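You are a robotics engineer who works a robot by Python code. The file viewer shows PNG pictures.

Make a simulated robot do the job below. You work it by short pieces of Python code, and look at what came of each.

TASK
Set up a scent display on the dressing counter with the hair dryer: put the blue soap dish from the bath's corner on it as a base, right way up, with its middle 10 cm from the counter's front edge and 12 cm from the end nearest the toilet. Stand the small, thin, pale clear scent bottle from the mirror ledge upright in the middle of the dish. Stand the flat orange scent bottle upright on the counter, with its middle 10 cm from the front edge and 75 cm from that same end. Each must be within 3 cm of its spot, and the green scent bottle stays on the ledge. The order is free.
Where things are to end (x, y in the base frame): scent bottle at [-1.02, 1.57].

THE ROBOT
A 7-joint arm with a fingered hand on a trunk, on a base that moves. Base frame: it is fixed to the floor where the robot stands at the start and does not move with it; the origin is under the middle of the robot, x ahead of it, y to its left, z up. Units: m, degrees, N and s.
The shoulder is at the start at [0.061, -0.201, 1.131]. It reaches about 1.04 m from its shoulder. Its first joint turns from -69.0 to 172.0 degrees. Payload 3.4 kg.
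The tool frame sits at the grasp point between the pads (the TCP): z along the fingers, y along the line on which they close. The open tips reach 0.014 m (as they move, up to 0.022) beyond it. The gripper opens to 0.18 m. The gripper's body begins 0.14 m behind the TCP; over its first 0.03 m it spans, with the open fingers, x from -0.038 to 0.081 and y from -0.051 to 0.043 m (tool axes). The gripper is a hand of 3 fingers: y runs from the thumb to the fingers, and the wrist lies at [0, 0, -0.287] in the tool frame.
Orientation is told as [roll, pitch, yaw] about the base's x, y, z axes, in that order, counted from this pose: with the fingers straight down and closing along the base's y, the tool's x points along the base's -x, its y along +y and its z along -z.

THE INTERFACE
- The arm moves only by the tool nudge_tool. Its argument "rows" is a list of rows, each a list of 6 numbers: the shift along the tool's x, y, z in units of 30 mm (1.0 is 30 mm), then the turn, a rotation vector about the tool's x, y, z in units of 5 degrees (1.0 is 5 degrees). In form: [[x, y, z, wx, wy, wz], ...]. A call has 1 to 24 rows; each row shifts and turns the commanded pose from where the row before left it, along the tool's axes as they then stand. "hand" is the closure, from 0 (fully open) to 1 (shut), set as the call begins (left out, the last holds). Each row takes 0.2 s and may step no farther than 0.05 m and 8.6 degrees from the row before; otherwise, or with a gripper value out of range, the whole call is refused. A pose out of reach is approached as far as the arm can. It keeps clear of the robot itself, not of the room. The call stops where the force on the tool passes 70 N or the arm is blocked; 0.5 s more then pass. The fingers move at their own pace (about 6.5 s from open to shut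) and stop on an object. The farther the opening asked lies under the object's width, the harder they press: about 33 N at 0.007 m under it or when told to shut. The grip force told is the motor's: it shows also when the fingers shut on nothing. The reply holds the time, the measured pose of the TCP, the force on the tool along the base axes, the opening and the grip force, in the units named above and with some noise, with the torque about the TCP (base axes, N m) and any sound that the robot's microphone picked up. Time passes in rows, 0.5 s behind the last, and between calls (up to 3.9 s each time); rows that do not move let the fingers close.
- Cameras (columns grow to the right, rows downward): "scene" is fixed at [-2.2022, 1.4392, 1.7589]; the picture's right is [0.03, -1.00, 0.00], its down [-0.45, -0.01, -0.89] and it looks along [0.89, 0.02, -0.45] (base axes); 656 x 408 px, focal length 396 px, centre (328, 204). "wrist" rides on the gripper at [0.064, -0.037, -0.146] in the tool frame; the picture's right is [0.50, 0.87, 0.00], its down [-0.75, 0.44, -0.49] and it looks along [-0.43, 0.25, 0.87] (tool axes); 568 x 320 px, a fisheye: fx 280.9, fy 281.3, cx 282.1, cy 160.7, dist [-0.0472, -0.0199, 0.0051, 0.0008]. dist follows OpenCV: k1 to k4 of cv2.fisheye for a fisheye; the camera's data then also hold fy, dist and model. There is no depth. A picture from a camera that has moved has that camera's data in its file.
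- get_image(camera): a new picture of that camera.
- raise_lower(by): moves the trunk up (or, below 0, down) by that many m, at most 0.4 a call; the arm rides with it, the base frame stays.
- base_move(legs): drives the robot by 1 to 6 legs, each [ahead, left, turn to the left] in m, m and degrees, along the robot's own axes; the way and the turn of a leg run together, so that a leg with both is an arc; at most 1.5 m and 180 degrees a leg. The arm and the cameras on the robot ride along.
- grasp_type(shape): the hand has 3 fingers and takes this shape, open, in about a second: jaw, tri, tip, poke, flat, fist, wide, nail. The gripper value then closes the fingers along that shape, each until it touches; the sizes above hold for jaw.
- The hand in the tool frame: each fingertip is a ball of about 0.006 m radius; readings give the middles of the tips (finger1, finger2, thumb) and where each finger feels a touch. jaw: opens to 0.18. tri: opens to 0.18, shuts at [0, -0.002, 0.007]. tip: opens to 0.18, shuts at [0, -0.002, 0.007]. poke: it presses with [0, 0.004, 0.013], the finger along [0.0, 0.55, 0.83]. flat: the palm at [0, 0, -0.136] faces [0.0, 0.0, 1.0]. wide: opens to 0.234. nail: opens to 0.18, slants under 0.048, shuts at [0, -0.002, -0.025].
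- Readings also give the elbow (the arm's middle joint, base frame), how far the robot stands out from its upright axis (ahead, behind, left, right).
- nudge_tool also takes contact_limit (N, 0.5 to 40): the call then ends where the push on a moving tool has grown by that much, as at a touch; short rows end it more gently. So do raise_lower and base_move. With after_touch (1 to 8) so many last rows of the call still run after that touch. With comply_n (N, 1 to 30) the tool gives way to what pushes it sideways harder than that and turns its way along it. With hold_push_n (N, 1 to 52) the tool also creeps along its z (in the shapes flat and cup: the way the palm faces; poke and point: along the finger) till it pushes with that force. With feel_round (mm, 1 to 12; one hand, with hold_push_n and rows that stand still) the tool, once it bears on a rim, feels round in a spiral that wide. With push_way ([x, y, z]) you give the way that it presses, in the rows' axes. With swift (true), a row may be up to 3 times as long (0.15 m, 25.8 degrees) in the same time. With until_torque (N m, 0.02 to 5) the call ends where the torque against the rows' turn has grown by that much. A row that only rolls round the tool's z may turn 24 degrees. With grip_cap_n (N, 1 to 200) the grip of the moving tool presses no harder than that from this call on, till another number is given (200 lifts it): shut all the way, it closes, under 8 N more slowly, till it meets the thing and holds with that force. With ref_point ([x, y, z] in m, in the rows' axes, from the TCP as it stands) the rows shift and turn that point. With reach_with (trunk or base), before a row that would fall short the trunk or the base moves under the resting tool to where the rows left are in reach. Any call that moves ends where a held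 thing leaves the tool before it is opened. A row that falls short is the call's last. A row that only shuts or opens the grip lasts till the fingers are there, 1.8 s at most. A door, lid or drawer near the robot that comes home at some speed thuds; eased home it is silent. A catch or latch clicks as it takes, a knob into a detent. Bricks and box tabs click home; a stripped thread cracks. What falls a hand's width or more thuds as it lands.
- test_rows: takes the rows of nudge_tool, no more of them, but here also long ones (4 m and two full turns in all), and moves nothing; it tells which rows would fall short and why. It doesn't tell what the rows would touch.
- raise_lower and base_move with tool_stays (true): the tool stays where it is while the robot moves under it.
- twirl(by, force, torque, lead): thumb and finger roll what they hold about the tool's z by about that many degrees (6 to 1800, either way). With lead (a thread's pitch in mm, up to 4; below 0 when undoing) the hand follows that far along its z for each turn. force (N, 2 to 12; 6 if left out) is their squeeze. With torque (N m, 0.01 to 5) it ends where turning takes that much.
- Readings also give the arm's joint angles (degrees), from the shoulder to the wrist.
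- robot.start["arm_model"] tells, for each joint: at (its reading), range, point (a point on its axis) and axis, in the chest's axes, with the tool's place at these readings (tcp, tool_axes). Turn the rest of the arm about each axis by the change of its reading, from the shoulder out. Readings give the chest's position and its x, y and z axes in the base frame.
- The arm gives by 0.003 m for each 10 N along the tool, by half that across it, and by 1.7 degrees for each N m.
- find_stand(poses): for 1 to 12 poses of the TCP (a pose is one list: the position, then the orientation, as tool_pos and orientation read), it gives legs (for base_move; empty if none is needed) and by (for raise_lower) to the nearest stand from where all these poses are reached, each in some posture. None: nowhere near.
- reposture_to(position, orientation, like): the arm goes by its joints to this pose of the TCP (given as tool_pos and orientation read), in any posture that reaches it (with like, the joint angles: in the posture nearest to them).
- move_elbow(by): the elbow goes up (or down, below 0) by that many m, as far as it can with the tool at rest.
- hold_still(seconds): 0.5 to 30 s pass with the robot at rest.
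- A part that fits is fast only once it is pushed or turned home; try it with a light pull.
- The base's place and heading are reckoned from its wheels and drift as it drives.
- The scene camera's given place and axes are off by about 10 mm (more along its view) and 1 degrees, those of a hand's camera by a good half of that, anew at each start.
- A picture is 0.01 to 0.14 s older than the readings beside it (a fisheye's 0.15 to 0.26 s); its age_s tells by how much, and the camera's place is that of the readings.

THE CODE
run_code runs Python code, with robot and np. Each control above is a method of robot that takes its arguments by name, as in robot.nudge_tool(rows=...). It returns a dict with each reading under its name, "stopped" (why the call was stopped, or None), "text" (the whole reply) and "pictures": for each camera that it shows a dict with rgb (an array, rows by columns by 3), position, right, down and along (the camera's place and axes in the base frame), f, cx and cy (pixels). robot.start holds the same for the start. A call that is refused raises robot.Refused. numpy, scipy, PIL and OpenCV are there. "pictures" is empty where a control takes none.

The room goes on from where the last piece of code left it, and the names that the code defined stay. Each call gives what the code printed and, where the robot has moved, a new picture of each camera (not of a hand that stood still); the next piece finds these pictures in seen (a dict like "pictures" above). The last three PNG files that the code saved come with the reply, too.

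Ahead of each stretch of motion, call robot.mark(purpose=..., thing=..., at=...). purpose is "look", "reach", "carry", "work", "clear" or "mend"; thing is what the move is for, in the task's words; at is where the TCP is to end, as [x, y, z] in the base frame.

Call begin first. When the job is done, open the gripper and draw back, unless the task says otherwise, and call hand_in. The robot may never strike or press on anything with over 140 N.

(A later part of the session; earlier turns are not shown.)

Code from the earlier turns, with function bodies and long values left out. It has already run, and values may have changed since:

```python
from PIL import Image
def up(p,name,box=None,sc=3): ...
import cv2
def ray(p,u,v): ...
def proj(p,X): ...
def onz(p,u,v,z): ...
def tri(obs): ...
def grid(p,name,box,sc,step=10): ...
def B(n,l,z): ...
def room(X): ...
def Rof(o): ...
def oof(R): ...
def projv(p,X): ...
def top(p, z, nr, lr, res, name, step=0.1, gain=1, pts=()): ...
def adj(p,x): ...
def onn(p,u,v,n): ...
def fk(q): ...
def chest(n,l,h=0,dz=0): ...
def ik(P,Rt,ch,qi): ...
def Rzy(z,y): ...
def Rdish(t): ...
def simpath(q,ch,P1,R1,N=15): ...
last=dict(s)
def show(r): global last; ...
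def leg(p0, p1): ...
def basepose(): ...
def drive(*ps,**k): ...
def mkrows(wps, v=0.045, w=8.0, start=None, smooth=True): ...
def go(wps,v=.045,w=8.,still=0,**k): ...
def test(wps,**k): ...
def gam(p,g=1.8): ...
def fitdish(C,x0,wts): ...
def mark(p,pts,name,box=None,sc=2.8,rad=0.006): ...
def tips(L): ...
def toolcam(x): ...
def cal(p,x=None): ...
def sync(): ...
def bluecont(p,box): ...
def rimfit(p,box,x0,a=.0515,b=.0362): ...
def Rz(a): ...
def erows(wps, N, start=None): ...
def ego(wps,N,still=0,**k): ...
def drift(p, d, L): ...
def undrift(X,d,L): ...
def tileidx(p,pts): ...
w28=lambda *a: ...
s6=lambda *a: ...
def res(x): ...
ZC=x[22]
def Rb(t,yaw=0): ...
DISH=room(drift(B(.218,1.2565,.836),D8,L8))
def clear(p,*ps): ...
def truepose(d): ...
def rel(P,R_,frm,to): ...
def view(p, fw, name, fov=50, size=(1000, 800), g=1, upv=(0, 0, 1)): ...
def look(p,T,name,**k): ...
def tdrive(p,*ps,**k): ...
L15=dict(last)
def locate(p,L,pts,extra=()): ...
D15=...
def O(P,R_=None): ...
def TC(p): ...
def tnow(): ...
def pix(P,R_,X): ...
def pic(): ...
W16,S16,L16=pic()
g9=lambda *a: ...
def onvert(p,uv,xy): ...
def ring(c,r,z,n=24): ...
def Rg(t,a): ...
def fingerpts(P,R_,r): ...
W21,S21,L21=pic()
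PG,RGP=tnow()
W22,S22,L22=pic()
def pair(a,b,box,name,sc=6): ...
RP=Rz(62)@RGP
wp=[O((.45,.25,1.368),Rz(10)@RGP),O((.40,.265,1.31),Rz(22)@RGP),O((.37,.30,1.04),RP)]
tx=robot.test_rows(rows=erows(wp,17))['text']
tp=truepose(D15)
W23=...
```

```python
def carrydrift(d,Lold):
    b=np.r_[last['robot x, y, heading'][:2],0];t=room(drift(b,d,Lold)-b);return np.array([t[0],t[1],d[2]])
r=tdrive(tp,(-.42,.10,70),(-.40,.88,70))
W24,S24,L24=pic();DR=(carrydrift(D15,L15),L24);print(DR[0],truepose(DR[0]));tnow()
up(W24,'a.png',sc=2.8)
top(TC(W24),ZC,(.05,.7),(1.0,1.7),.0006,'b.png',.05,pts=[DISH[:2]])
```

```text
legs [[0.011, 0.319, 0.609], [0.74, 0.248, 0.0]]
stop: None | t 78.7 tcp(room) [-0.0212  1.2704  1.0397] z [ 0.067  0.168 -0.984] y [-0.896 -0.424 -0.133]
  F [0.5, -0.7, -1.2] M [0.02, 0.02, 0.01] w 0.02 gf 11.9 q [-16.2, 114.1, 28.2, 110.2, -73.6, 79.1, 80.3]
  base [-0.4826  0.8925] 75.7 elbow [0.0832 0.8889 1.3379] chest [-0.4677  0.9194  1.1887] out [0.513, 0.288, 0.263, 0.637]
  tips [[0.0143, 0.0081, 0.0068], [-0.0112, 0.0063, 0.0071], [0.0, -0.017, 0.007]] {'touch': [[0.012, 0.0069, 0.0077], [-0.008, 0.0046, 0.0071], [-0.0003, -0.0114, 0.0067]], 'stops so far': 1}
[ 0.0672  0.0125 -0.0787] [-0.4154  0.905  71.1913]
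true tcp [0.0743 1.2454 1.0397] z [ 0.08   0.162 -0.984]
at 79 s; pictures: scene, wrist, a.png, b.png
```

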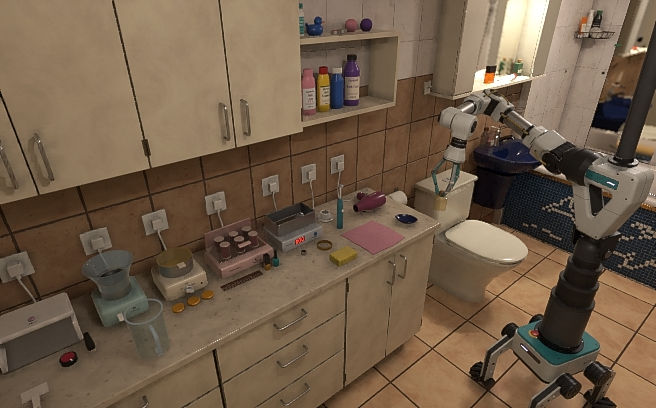

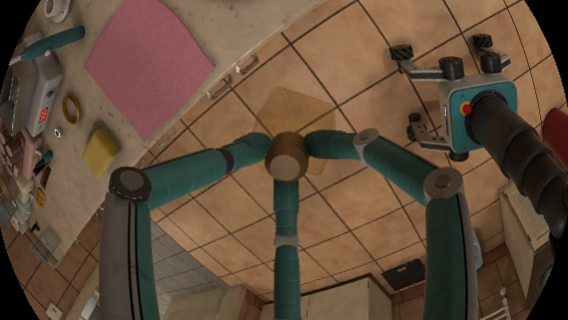

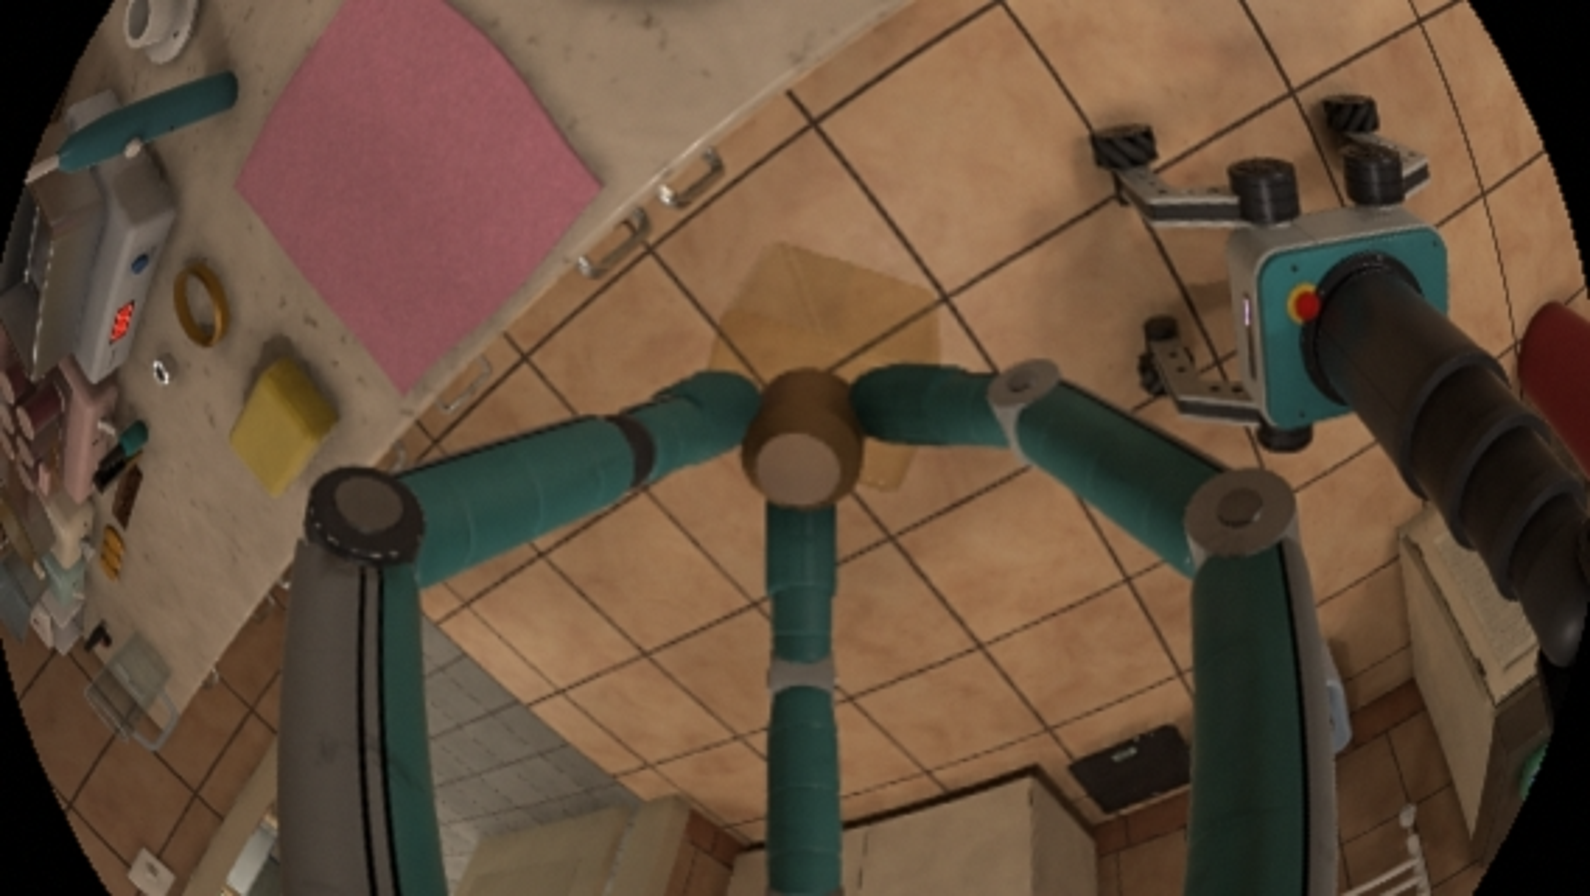

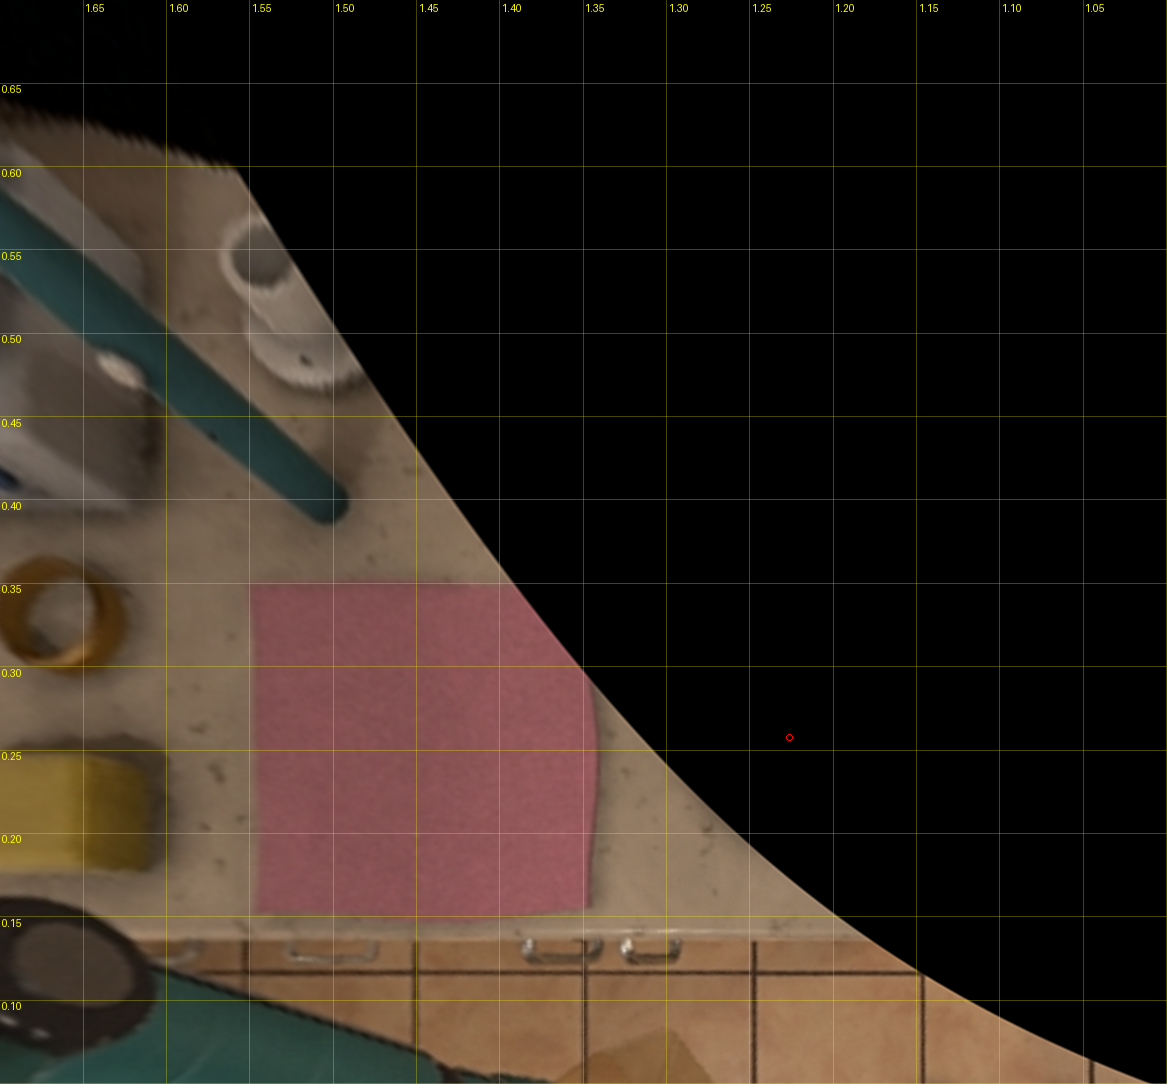

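```python
DR=(DR[0]+[.012,-.008,0],L24);D24=DR[0]
robot.mark(purpose='carry',thing='pale clear scent bottle',at=list(B(*O((DISH[0],DISH[1],.907))[0])))
wp=[O((.245,1.226,.942),RP)]
tx=robot.test_rows(rows=erows(wp+[O((.257,1.226,.9),RP)],9))['text'];print(tx)
if tx.startswith('every'):
    r=ego(wp,9);tnow()
    W25,S25,L25=pic();P25=TC(W25)
    grid(gam(W25,1.5),'a.png',(205,20,365,190),7)
    top(P25,.836,(.16,.36),(1.12,1.34),.0002,'b.png',.01,1.5,pts=[DISH[:2]])
```

```text
every row is in reach
fingertips at the last pose, as now bent (base frame): [[-0.706, 1.052, 0.892], [-0.729, 1.064, 0.895], [-0.71, 1.079, 0.897]]
stop: None | t 81.4 tcp(room) [0.1368 1.2738 0.9433] z [ 0.072  0.168 -0.983] y [-0.906 -0.402 -0.135]
  F [0.9, 0.1, -1.2] M [-0.02, -0.04, 0.03] w 0.02 gf 11.7 q [-22.2, 104.3, 21.3, 92.7, -81.0, 73.4, 59.7]
  base [-0.4828  0.8924] 75.7 elbow [0.1024 0.8669 1.2671] chest [-0.4665  0.9193  1.1873] out [0.555, 0.288, 0.263, 0.652]
  tips [[0.0143, 0.0081, 0.0068], [-0.0112, 0.0063, 0.0071], [0.0, -0.017, 0.007]] {'touch': [[0.0122, 0.0072, 0.0073], [-0.0083, 0.0051, 0.0072], [-0.0002, -0.012, 0.0069]], "joints allow a turn about the tool's z of": [110.0, -230.0], 'stops so far': 1}
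true tcp [0.2441 1.2284 0.9433] z [ 0.085  0.162 -0.983]
at 81 s; pictures: scene, wrist, a.png, b.png
```

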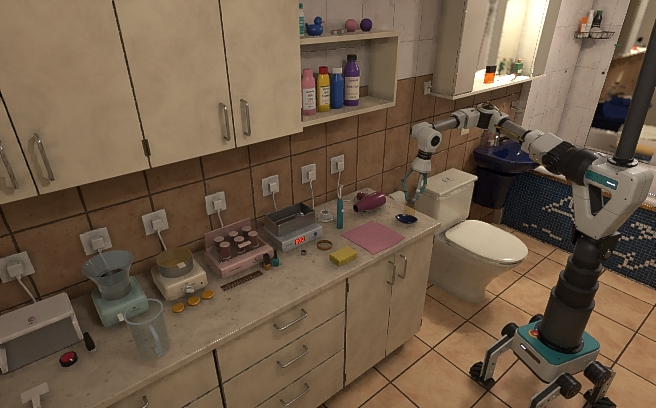

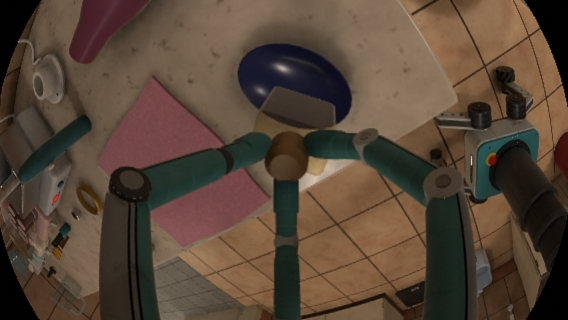

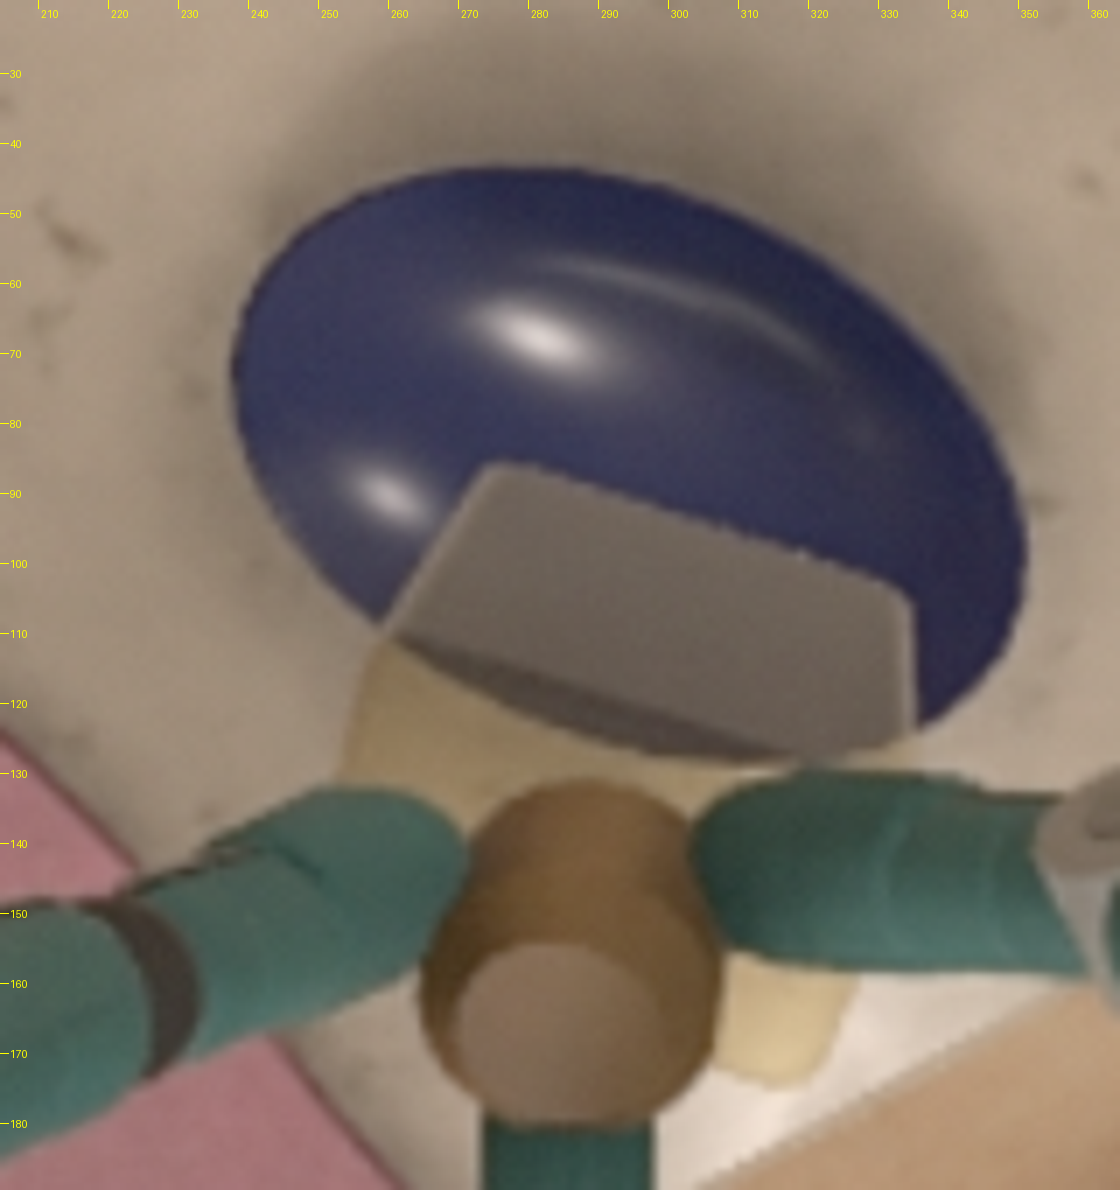

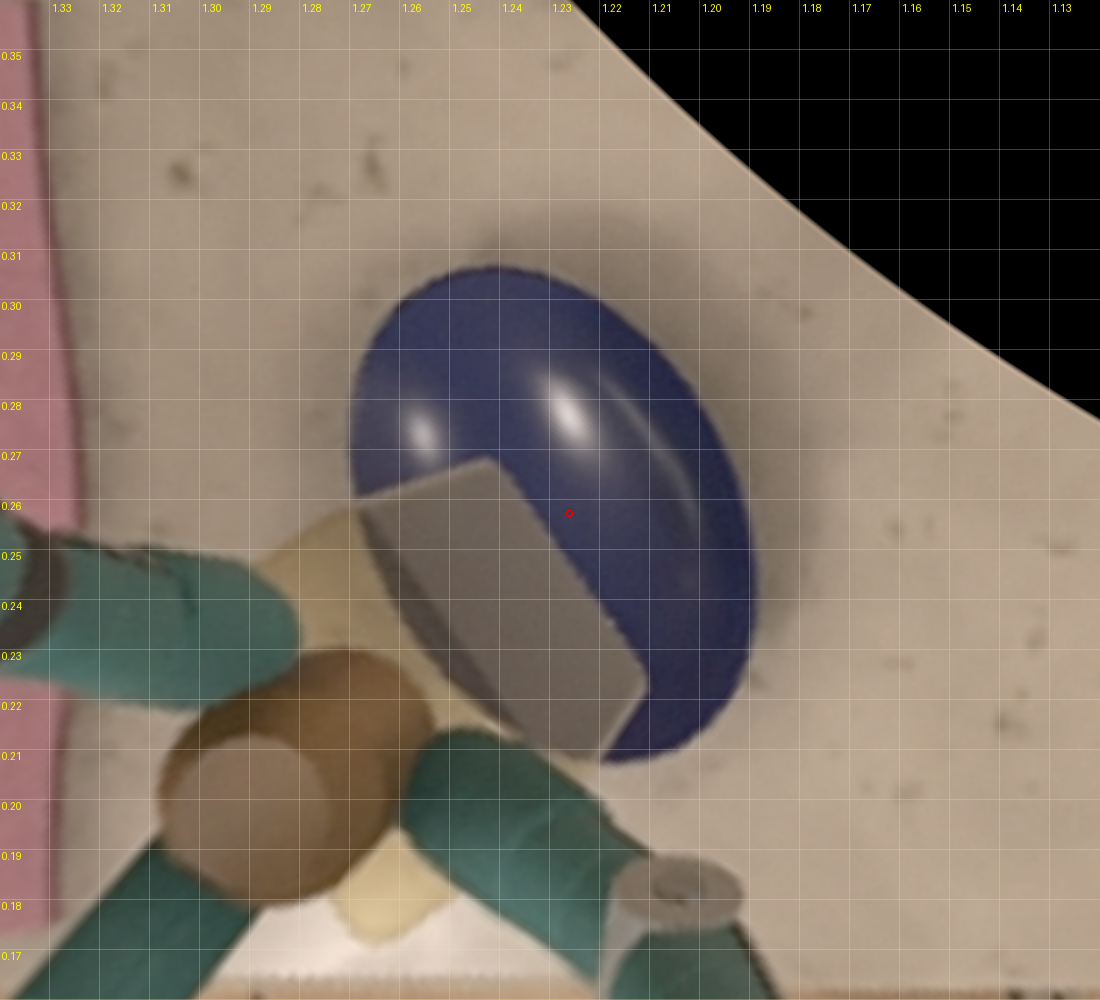

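```python
g7=lambda *a:np.array(a)/7-.5+[205,20]
rim=[(232,370),(260,275),(340,203),(430,172),(530,166),(650,185),(780,237),(890,313),(975,405),(1020,495),(1026,580),(1000,655),(940,715),(810,762),(660,758),(520,712),(380,622),(300,545),(250,460)]
for z in(.836,.84):
    X=np.array([room(onz(P25,*g7(*a),z)) for a in rim])[:,:2];e=cv2.fitEllipse((X*1000).astype('f4'));print(z,np.round(e[0],1),np.round(e[1],1),round(e[2]-90,1))
P,R_=tnow()
a,b=[room(onz(P25,*g7(*k),P[2]-.0805)) for k in[(493,453),(915,594)]];u=(a-b)/np.linalg.norm(a-b);foot=(a+b)/2+.015*np.array([-u[1],u[0],0])
print('foot',foot,foot-P,np.linalg.norm(a-b),np.degrees(np.arctan2(u[1],u[0])))
print('cap',room(onz(P25,*g7(571,1012),P[2]-.002))-P,room(onz(P25,*g7(556,1027),P[2]+.003))-P)
print('tips',np.mean([room(drift(t,*DR)) for t in tips(L25)],0)-P)
```

```text
0.836 [ 257.1 1229.2] [ 72.8 105.8] 27.6
0.84 [ 257.7 1228. ] [ 71.6 104. ] 27.6
true tcp [0.2441 1.2284 0.9433] z [ 0.085  0.162 -0.983]
foot [0.2432 1.2298 0.8628] [-0.0009  0.0014 -0.0805] 0.04948018444527517 34.47365402084358
cap [-0.0023 -0.     -0.002 ] [-0.0007 -0.0009  0.003 ]
tips [ 0.0018  0.0005 -0.0069]
at 81 s; pictures: none, as the robot has not moved
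```

```python
RP2=Rz(-5)@RP
T1=O((.2587,1.2267,.920),RP2);T2=O((.2587,1.2267,.897),RP2)
rows=mkrows([T1],v=.006,w=2,smooth=False)+mkrows([T2],v=.0015,start=T1,smooth=False);print(len(rows))
r=show(robot.nudge_tool(rows=rows,contact_limit=2.0));tnow()
W26,S26,L26=pic();P26=TC(W26)
pair(gam(W25,1.5),gam(W26,1.5),(215,40,365,190),'a.png',5);up(S26,'b.png',(370,170,460,250),12)
```

```text
21
stop: stopped in row 19: the force on the tool changed by as much as was asked; the commanded pose now lies on the row's line, as far along as the tool got | t 85.7 tcp(room) [0.151  1.2724 0.9046] z [ 0.088  0.168 -0.982] y [-0.935 -0.326 -0.14 ]
  F [-0.5, 0.3, 0.3] M [-0.01, -0.01, 0.01] w 0.0201 gf 12.2 q [-25.7, 104.1, 19.4, 91.5, -82.2, 68.0, 63.4]
  base [-0.4828  0.8923] 75.7 elbow [0.1064 0.8725 1.2608] chest [-0.4667  0.9191  1.1873] out [0.553, 0.288, 0.263, 0.656]
  tips [[0.0153, 0.0073, 0.0051], [-0.0112, 0.0063, 0.0071], [0.0, -0.017, 0.007]] {'touch': [[0.0115, 0.0073, 0.0072], [-0.0077, 0.0035, 0.0067], [0.0002, -0.0122, 0.007]], "joints allow a turn about the tool's z of": [110.0, -230.0], 'stops so far': 1, 'stopped in row 19': "the force on the tool changed by as much as was asked; the commanded pose now lies on the row's line, as far along as the tool got"}
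true tcp [0.2581 1.2258 0.9046] z [ 0.101  0.161 -0.982]
at 86 s; pictures: scene, wrist, a.png, b.png
```

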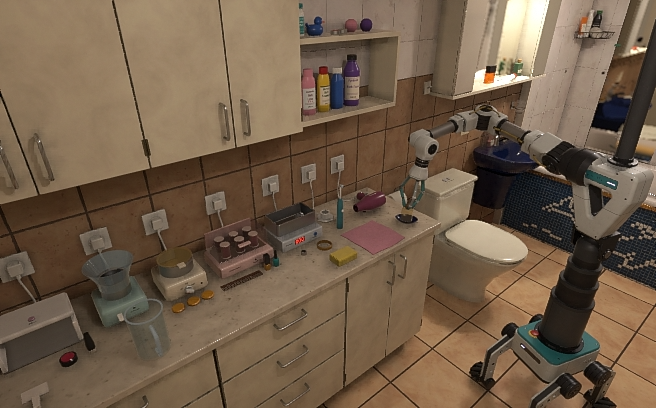

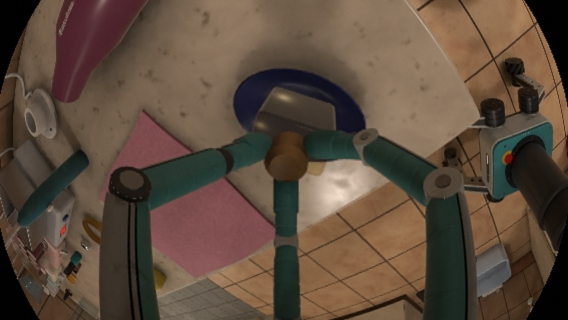

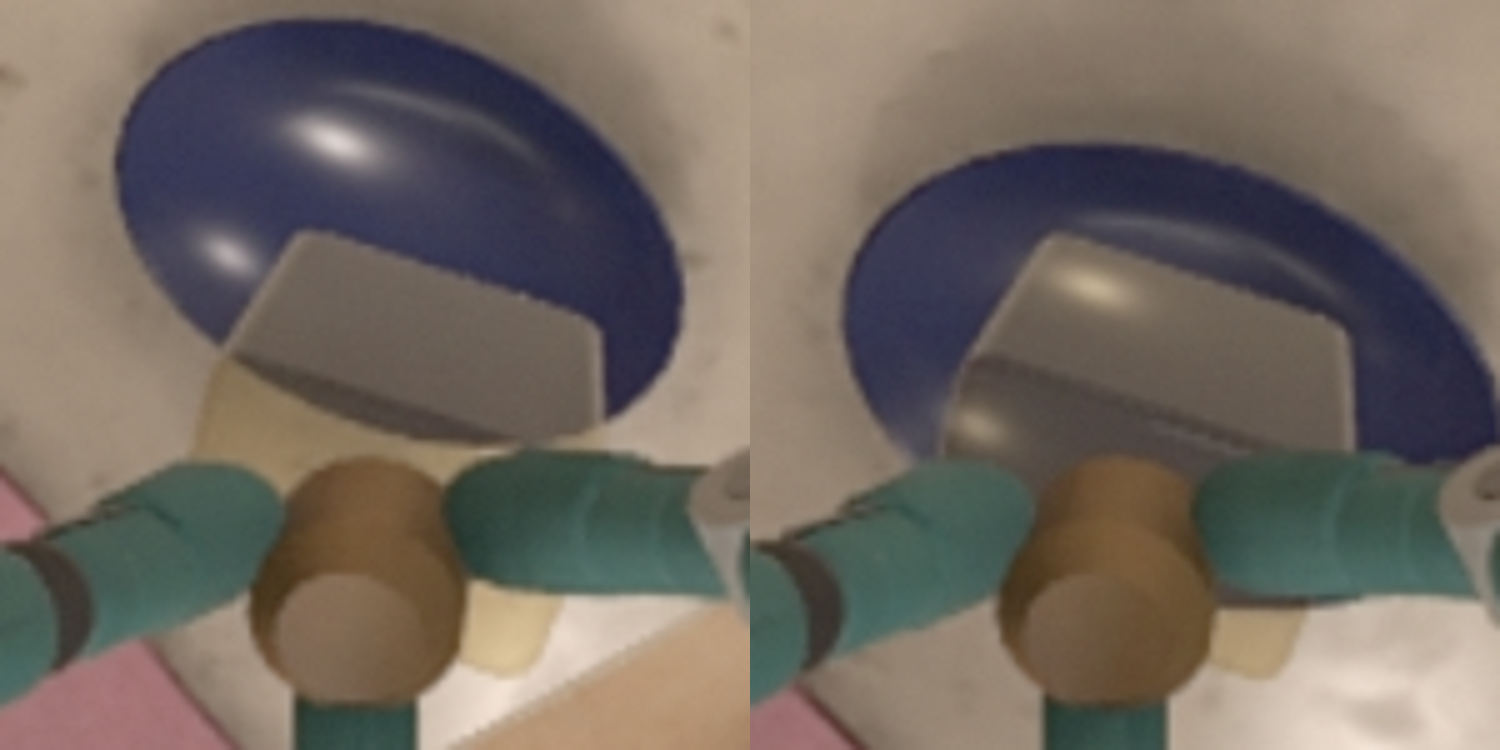

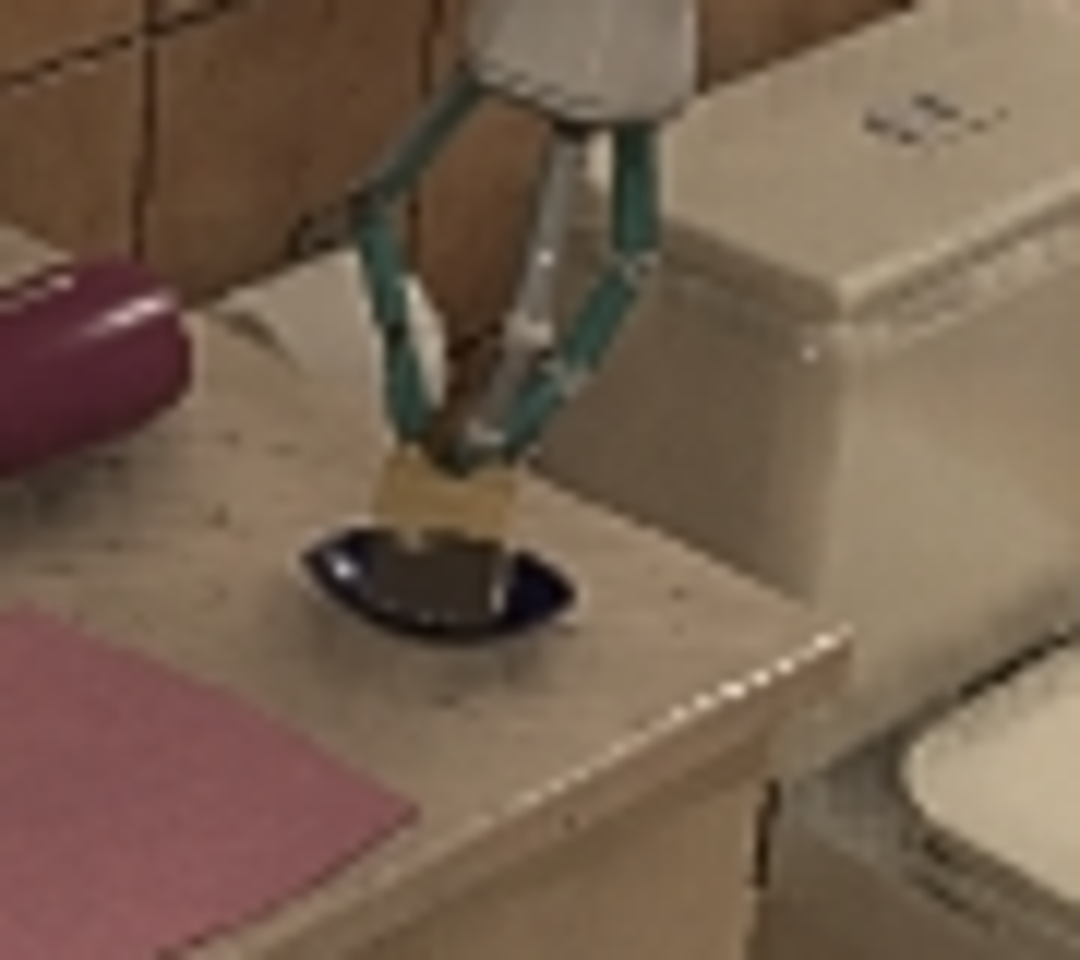

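```python
P,R_=tnow()
robot.mark(purpose='clear',thing='pale clear scent bottle',at=list(B(*O(P+[0,0,.05])[0])))
r=show(robot.nudge_tool(rows=[[0]*6],hand=.82))
W27,S27,L27=pic()
pair(gam(W26,1.5),gam(W27,1.5),(225,50,375,200),'a.png',5)
# travel pose: the look pose at the ledge, as it lies to the base
tp=truepose(DR[0]);ST=(-.17,-.05,70)
Pl,Rl=rel((.40,.17,1.385),Rb(25),ST,tp);print(tp,Pl)
wp=[O(P+[-.002,-.003,.05],R_),O(Pl,Rl)]
print(robot.test_rows(rows=erows(wp,17))['text'])
ch=chest(*ST,.056)
q=simpath(np.array(L16['joint angles']),ch,B(.40,.17,1.385),Rb(25));q=simpath(q,ch,B(.56,.158,1.40),Rb(12));q=simpath(q,ch,B(.565,.158,1.368),Rb(8));q=simpath(q,ch,B(.45,.158,1.385),Rb(8))
clear(tp,(-.43,.10,70),ST)
```

```text
true tcp [0.2581 1.2258 0.9046] z [ 0.101  0.161 -0.982]
stop: None | t 86.9 tcp(room) [0.1505 1.2725 0.9055] z [ 0.088  0.168 -0.982] y [-0.935 -0.326 -0.14 ]
  F [-1.3, 0.3, -0.1] M [0.01, 0.02, -0.02] w 0.0335 gf 0.0 q [-25.8, 104.2, 19.4, 91.4, -82.1, 68.0, 63.3]
  base [-0.4828  0.8924] 75.7 elbow [0.1051 0.8744 1.2621] chest [-0.4667  0.9191  1.1873] out [0.555, 0.288, 0.263, 0.656]
  tips [[0.0203, 0.012, 0.0069], [-0.0188, 0.0109, 0.0069], [0.0003, -0.0214, 0.0072]] {'mean force': [0.06, -0.19, 0.04], "joints allow a turn about the tool's z of": [110.0, -230.0], 'stops so far': 1}
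[-0.4036  0.8969 71.1913] [0.1617 1.1287 1.385 ]
every row is in reach
fingertips at the last pose, as now bent (base frame): [[-0.726, 0.916, 1.369], [-0.718, 0.951, 1.383], [-0.691, 0.925, 1.383]]
[ 14. 138.  23.  81. -67. 112. 130.] 0.0 [ 0.2717 -0.1481  1.4828]
[ -5. 140.  13.  35. -62. 115.  94.] 0.0 [ 0.3005 -0.0514  1.471 ]
[ -6. 137.  13.  36. -60. 115.  95.] 0.0 [ 0.3152 -0.0556  1.4569]
[  8. 139.  11.  60. -55. 115. 114.] 0.0 [ 0.2808 -0.1186  1.4827]
[0.21 0.23 0.21 0.19 0.18 0.16 0.14 0.12 0.1  0.09 0.08 0.09 0.11 0.14] 0.08 min n -0.43
[0.14 0.13 0.12 0.11 0.11 0.11 0.11 0.11 0.11 0.11 0.11 0.11 0.1  0.09] 0.092 min n -0.42
at 87 s; pictures: scene, wrist, a.png
```

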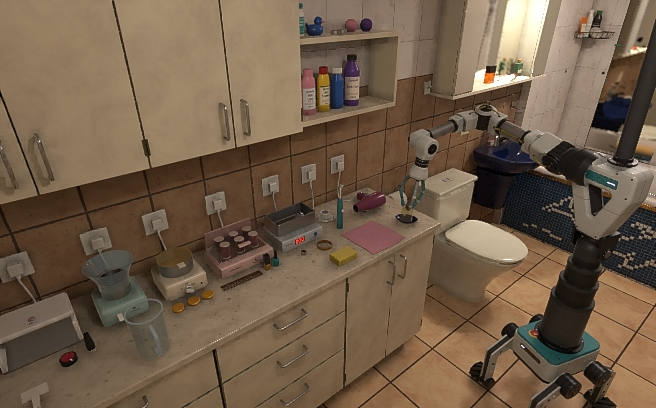

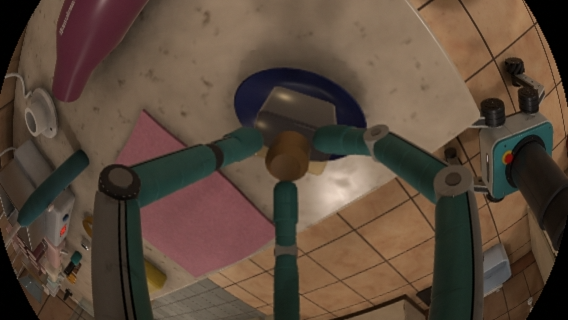

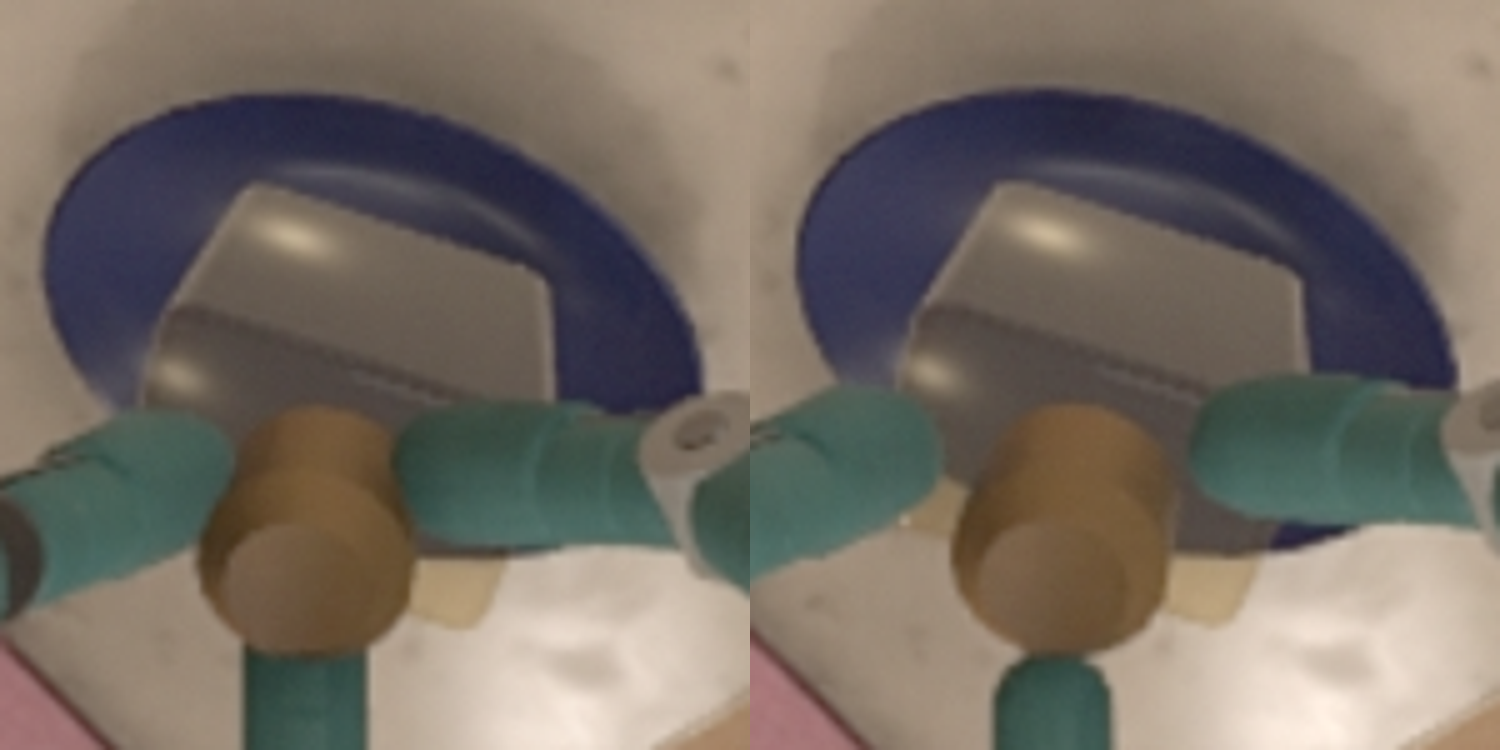

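```python
ST=(-.15,-.04,70)
Pl,Rl=rel((.40,.17,1.385),Rb(25),ST,tp)
wp=[O(P+[-.002,-.003,.05],R_),O(Pl,Rl)]
robot.mark(purpose='clear',thing='pale clear scent bottle',at=list(B(*wp[-1][0])))
r=ego(wp,16,hand=.58);tnow()
W28,S28,L28=pic();P28=TC(W28)
up(S28,'a.png',(370,170,460,250),12)
if not r['stopped']:
    robot.mark(purpose='reach',thing='flat orange scent bottle',at=list(B(*O((.565,.158,1.366))[0])))
    r=tdrive(tp,(-.43,.10,70),ST)
    W29,S29,L29=pic();DR=(carrydrift(*DR),L29);print(truepose(DR[0]));tnow()
    top(TC(W29),1.375,(.48,.7),(.05,.35),.0003,'b.png',.02)
    up(W29,'c.png',sc=2.8)
```

```text
stop: None | t 90.6 tcp(room) [0.0419 1.1593 1.385 ] z [ 0.419  0.039 -0.907] y [-0.537  0.816 -0.213]
  F [0.1, 0.4, 0.6] M [-0.01, 0.0, 0.03] w 0.075 gf 0.1 q [11.3, 141.5, 21.5, 82.2, -63.2, 110.6, 132.1]
  base [-0.4827  0.8923] 75.7 elbow [-0.0508  0.8242  1.4977] chest [-0.4686  0.9195  1.187 ] out [0.454, 0.288, 0.263, 0.519]
  tips [[0.0379, 0.0223, 0.0062], [-0.0384, 0.022, 0.0072], [-0.0003, -0.0442, 0.0075]] {"joints allow a turn about the tool's z of": [40.0, -300.0], 'stops so far': 1}
true tcp [0.1405 1.1217 1.385 ] z [ 0.421  0.006 -0.907]
legs [[-0.76, -0.24, -1.191], [-0.036, -0.311, 0.0]]
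stop: None | t 97.3 tcp(room) [0.3903 0.21   1.3848] z [ 0.423  0.03  -0.906] y [-0.515  0.831 -0.212]
  F [0.7, 0.2, -0.7] M [0.02, 0.0, -0.01] w 0.075 gf 0.1 q [11.3, 141.5, 21.5, 82.3, -63.2, 110.6, 132.1]
  base [-0.1394 -0.0428] 74.0 elbow [ 0.2833 -0.1228  1.4953] chest [-0.1273 -0.0173  1.1875] out [0.454, 0.287, 0.266, 0.52]
  tips [[0.0379, 0.0223, 0.0062], [-0.0384, 0.022, 0.0072], [-0.0003, -0.0442, 0.0075]] {'stops so far': 1}
[-0.1348 -0.0624 69.4913]
true tcp [0.4131 0.1479 1.3848] z [ 0.424 -0.003 -0.906]
at 97 s; pictures: scene, wrist, a.png, b.png, c.png
```

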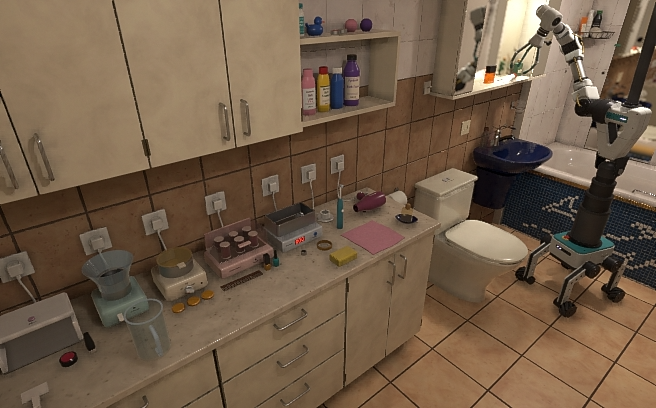

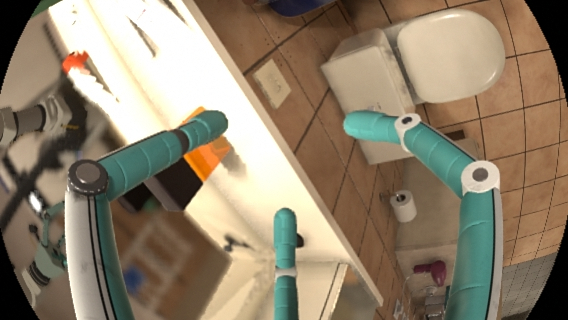

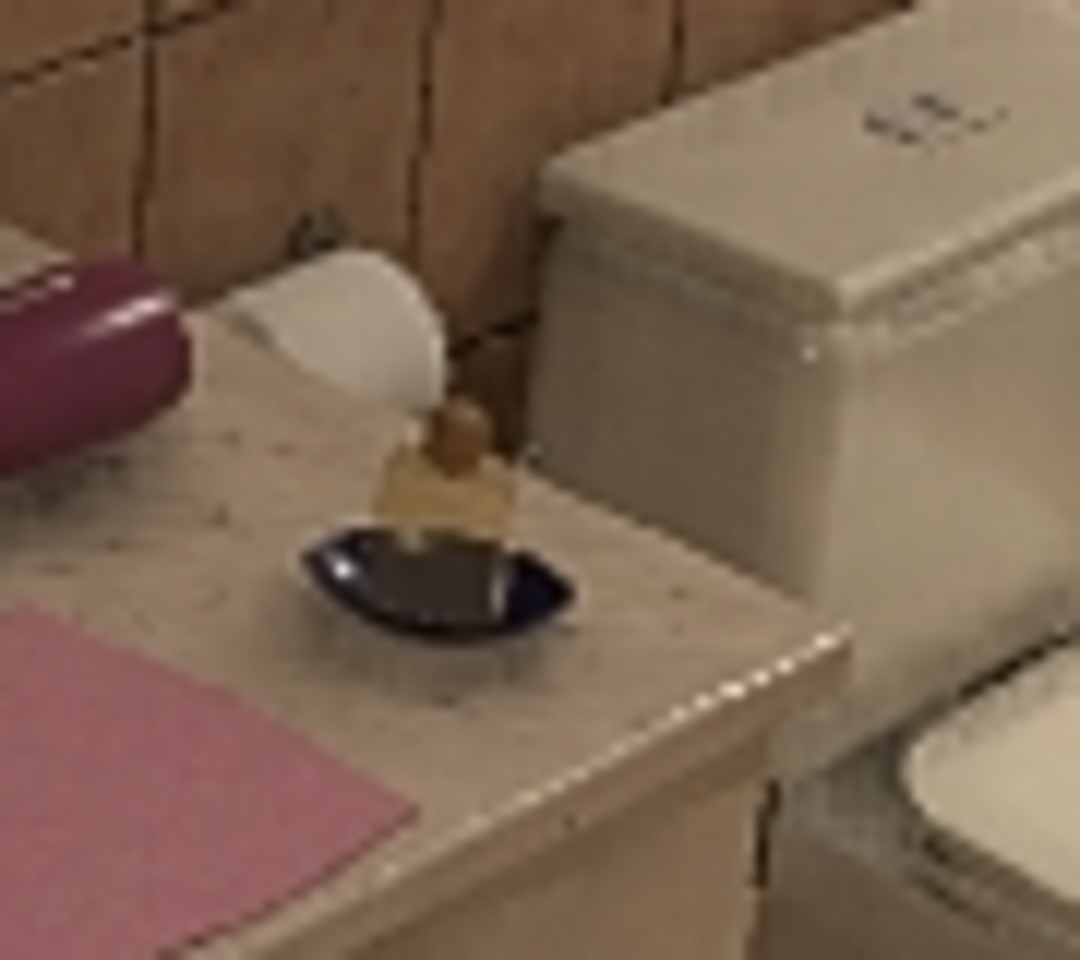

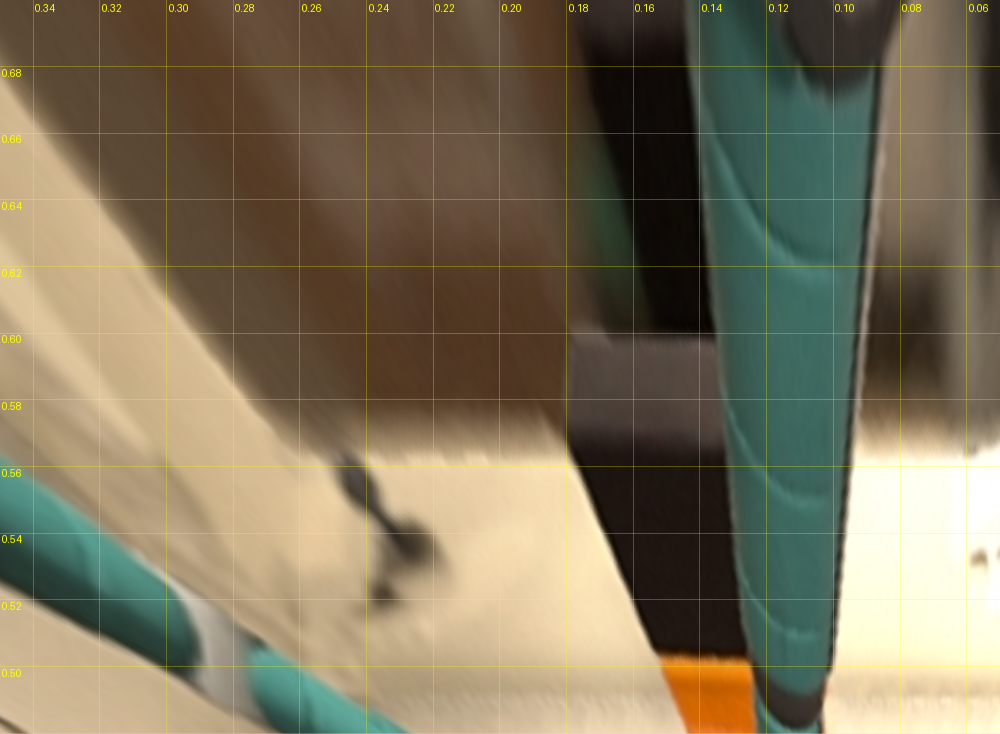

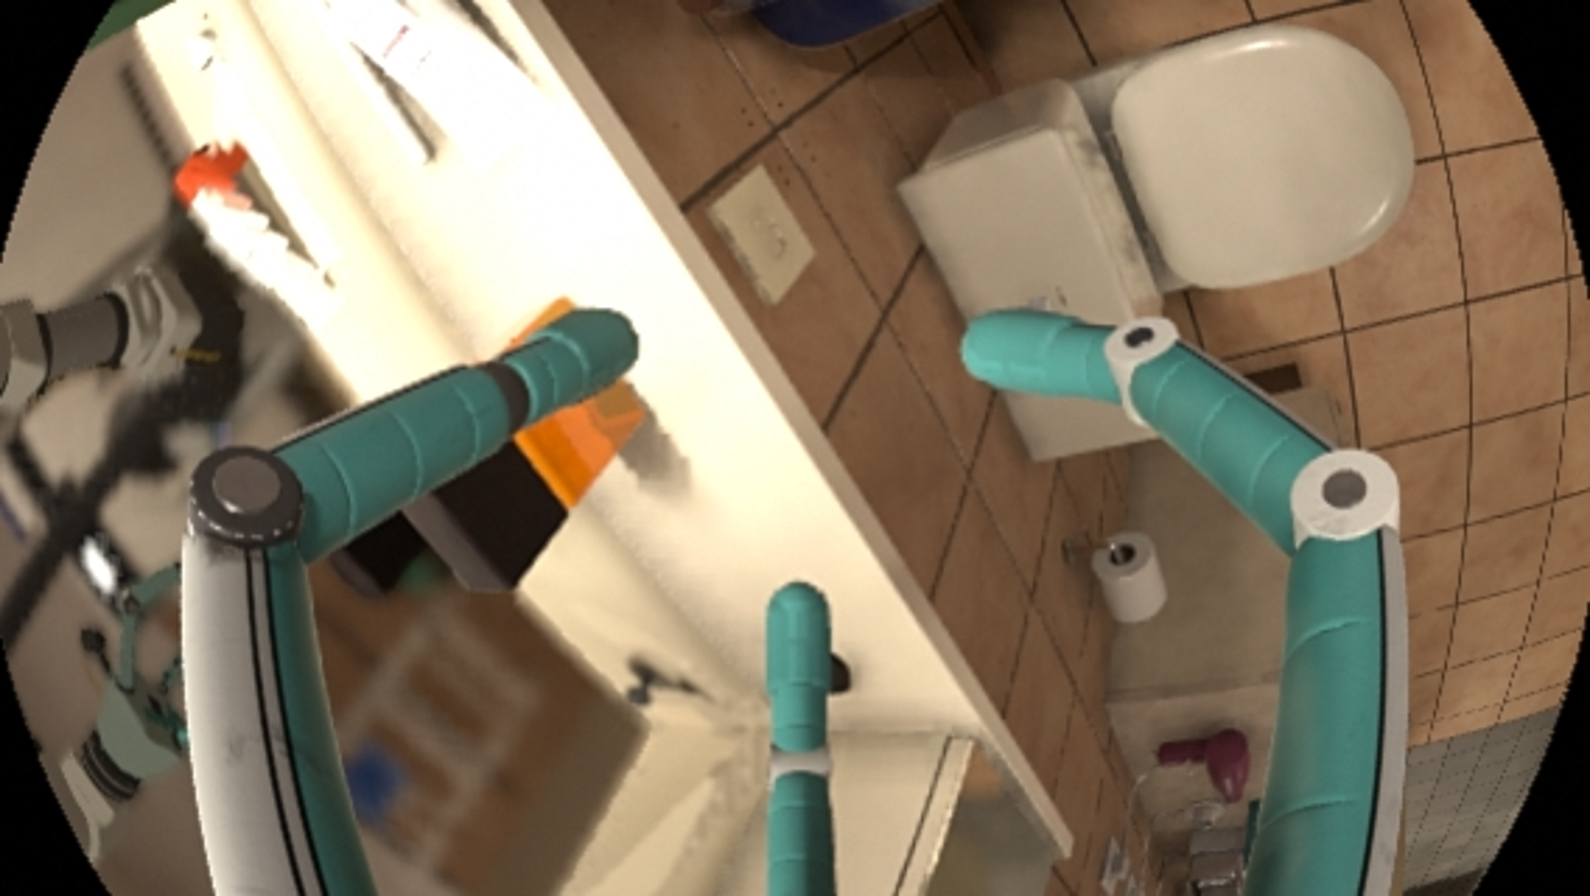

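```python
DR=(DR[0]+[-.016,.012,0],L29);D29=DR[0];P29=TC(W29)
a,b=room(onz(P29,*w28(645,413),1.27)),room(onz(P29,*w28(565,296),1.27));print(a,b,room(onz(P29,*w28(515,590),1.375)))
wp=[O((.53,.159,1.392),Rb(23)),O((.565,.159,1.392),Rb(19))]
tx=robot.test_rows(rows=erows(wp+[O((.573,.159,1.363),Rb(8)),O((.56,.159,1.378),Rb(8)),O((.45,.17,1.378),Rb(8))],20))['text'];print(tx)
if tx.startswith('every'):
    r=ego(wp,7,hand=.62);tnow()
    W30,S30,L30=pic();P30=TC(W30)
    top(P30,1.375,(.52,.64),(.09,.23),.00014,'a.png',.01,1.4)
    up(S30,'b.png',(430,0,600,130),7)
```

```text
[0.554 0.192 1.27 ] [0.5517 0.129  1.27  ] [0.5515 0.1927 1.375 ]
every row is in reach
fingertips at the last pose, as now bent (base frame): [[0.161, 0.426, 1.365], [0.18, 0.499, 1.374], [0.234, 0.446, 1.374]]
stop: None | t 99.2 tcp(room) [0.558  0.2207 1.3939] z [ 0.322  0.024 -0.947] y [-0.538  0.827 -0.162]
  F [0.1, 0.6, -0.5] M [-0.01, -0.01, 0.02] w 0.0674 gf 0.0 q [-2.3, 139.1, 15.7, 49.5, -66.8, 109.4, 104.3]
  base [-0.14   -0.0427] 74.0 elbow [ 0.3169 -0.0577  1.4758] chest [-0.1269 -0.0164  1.1871] out [0.512, 0.287, 0.266, 0.645]
  tips [[0.0352, 0.0198, 0.0065], [-0.0349, 0.0197, 0.0073], [0.0, -0.04, 0.0079]] {"joints allow a turn about the tool's z of": [70.0, -270.0], 'stops so far': 1}
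true tcp [0.5652 0.1574 1.3939] z [ 0.323 -0.001 -0.947]
at 99 s; pictures: scene, wrist, a.png, b.png
```

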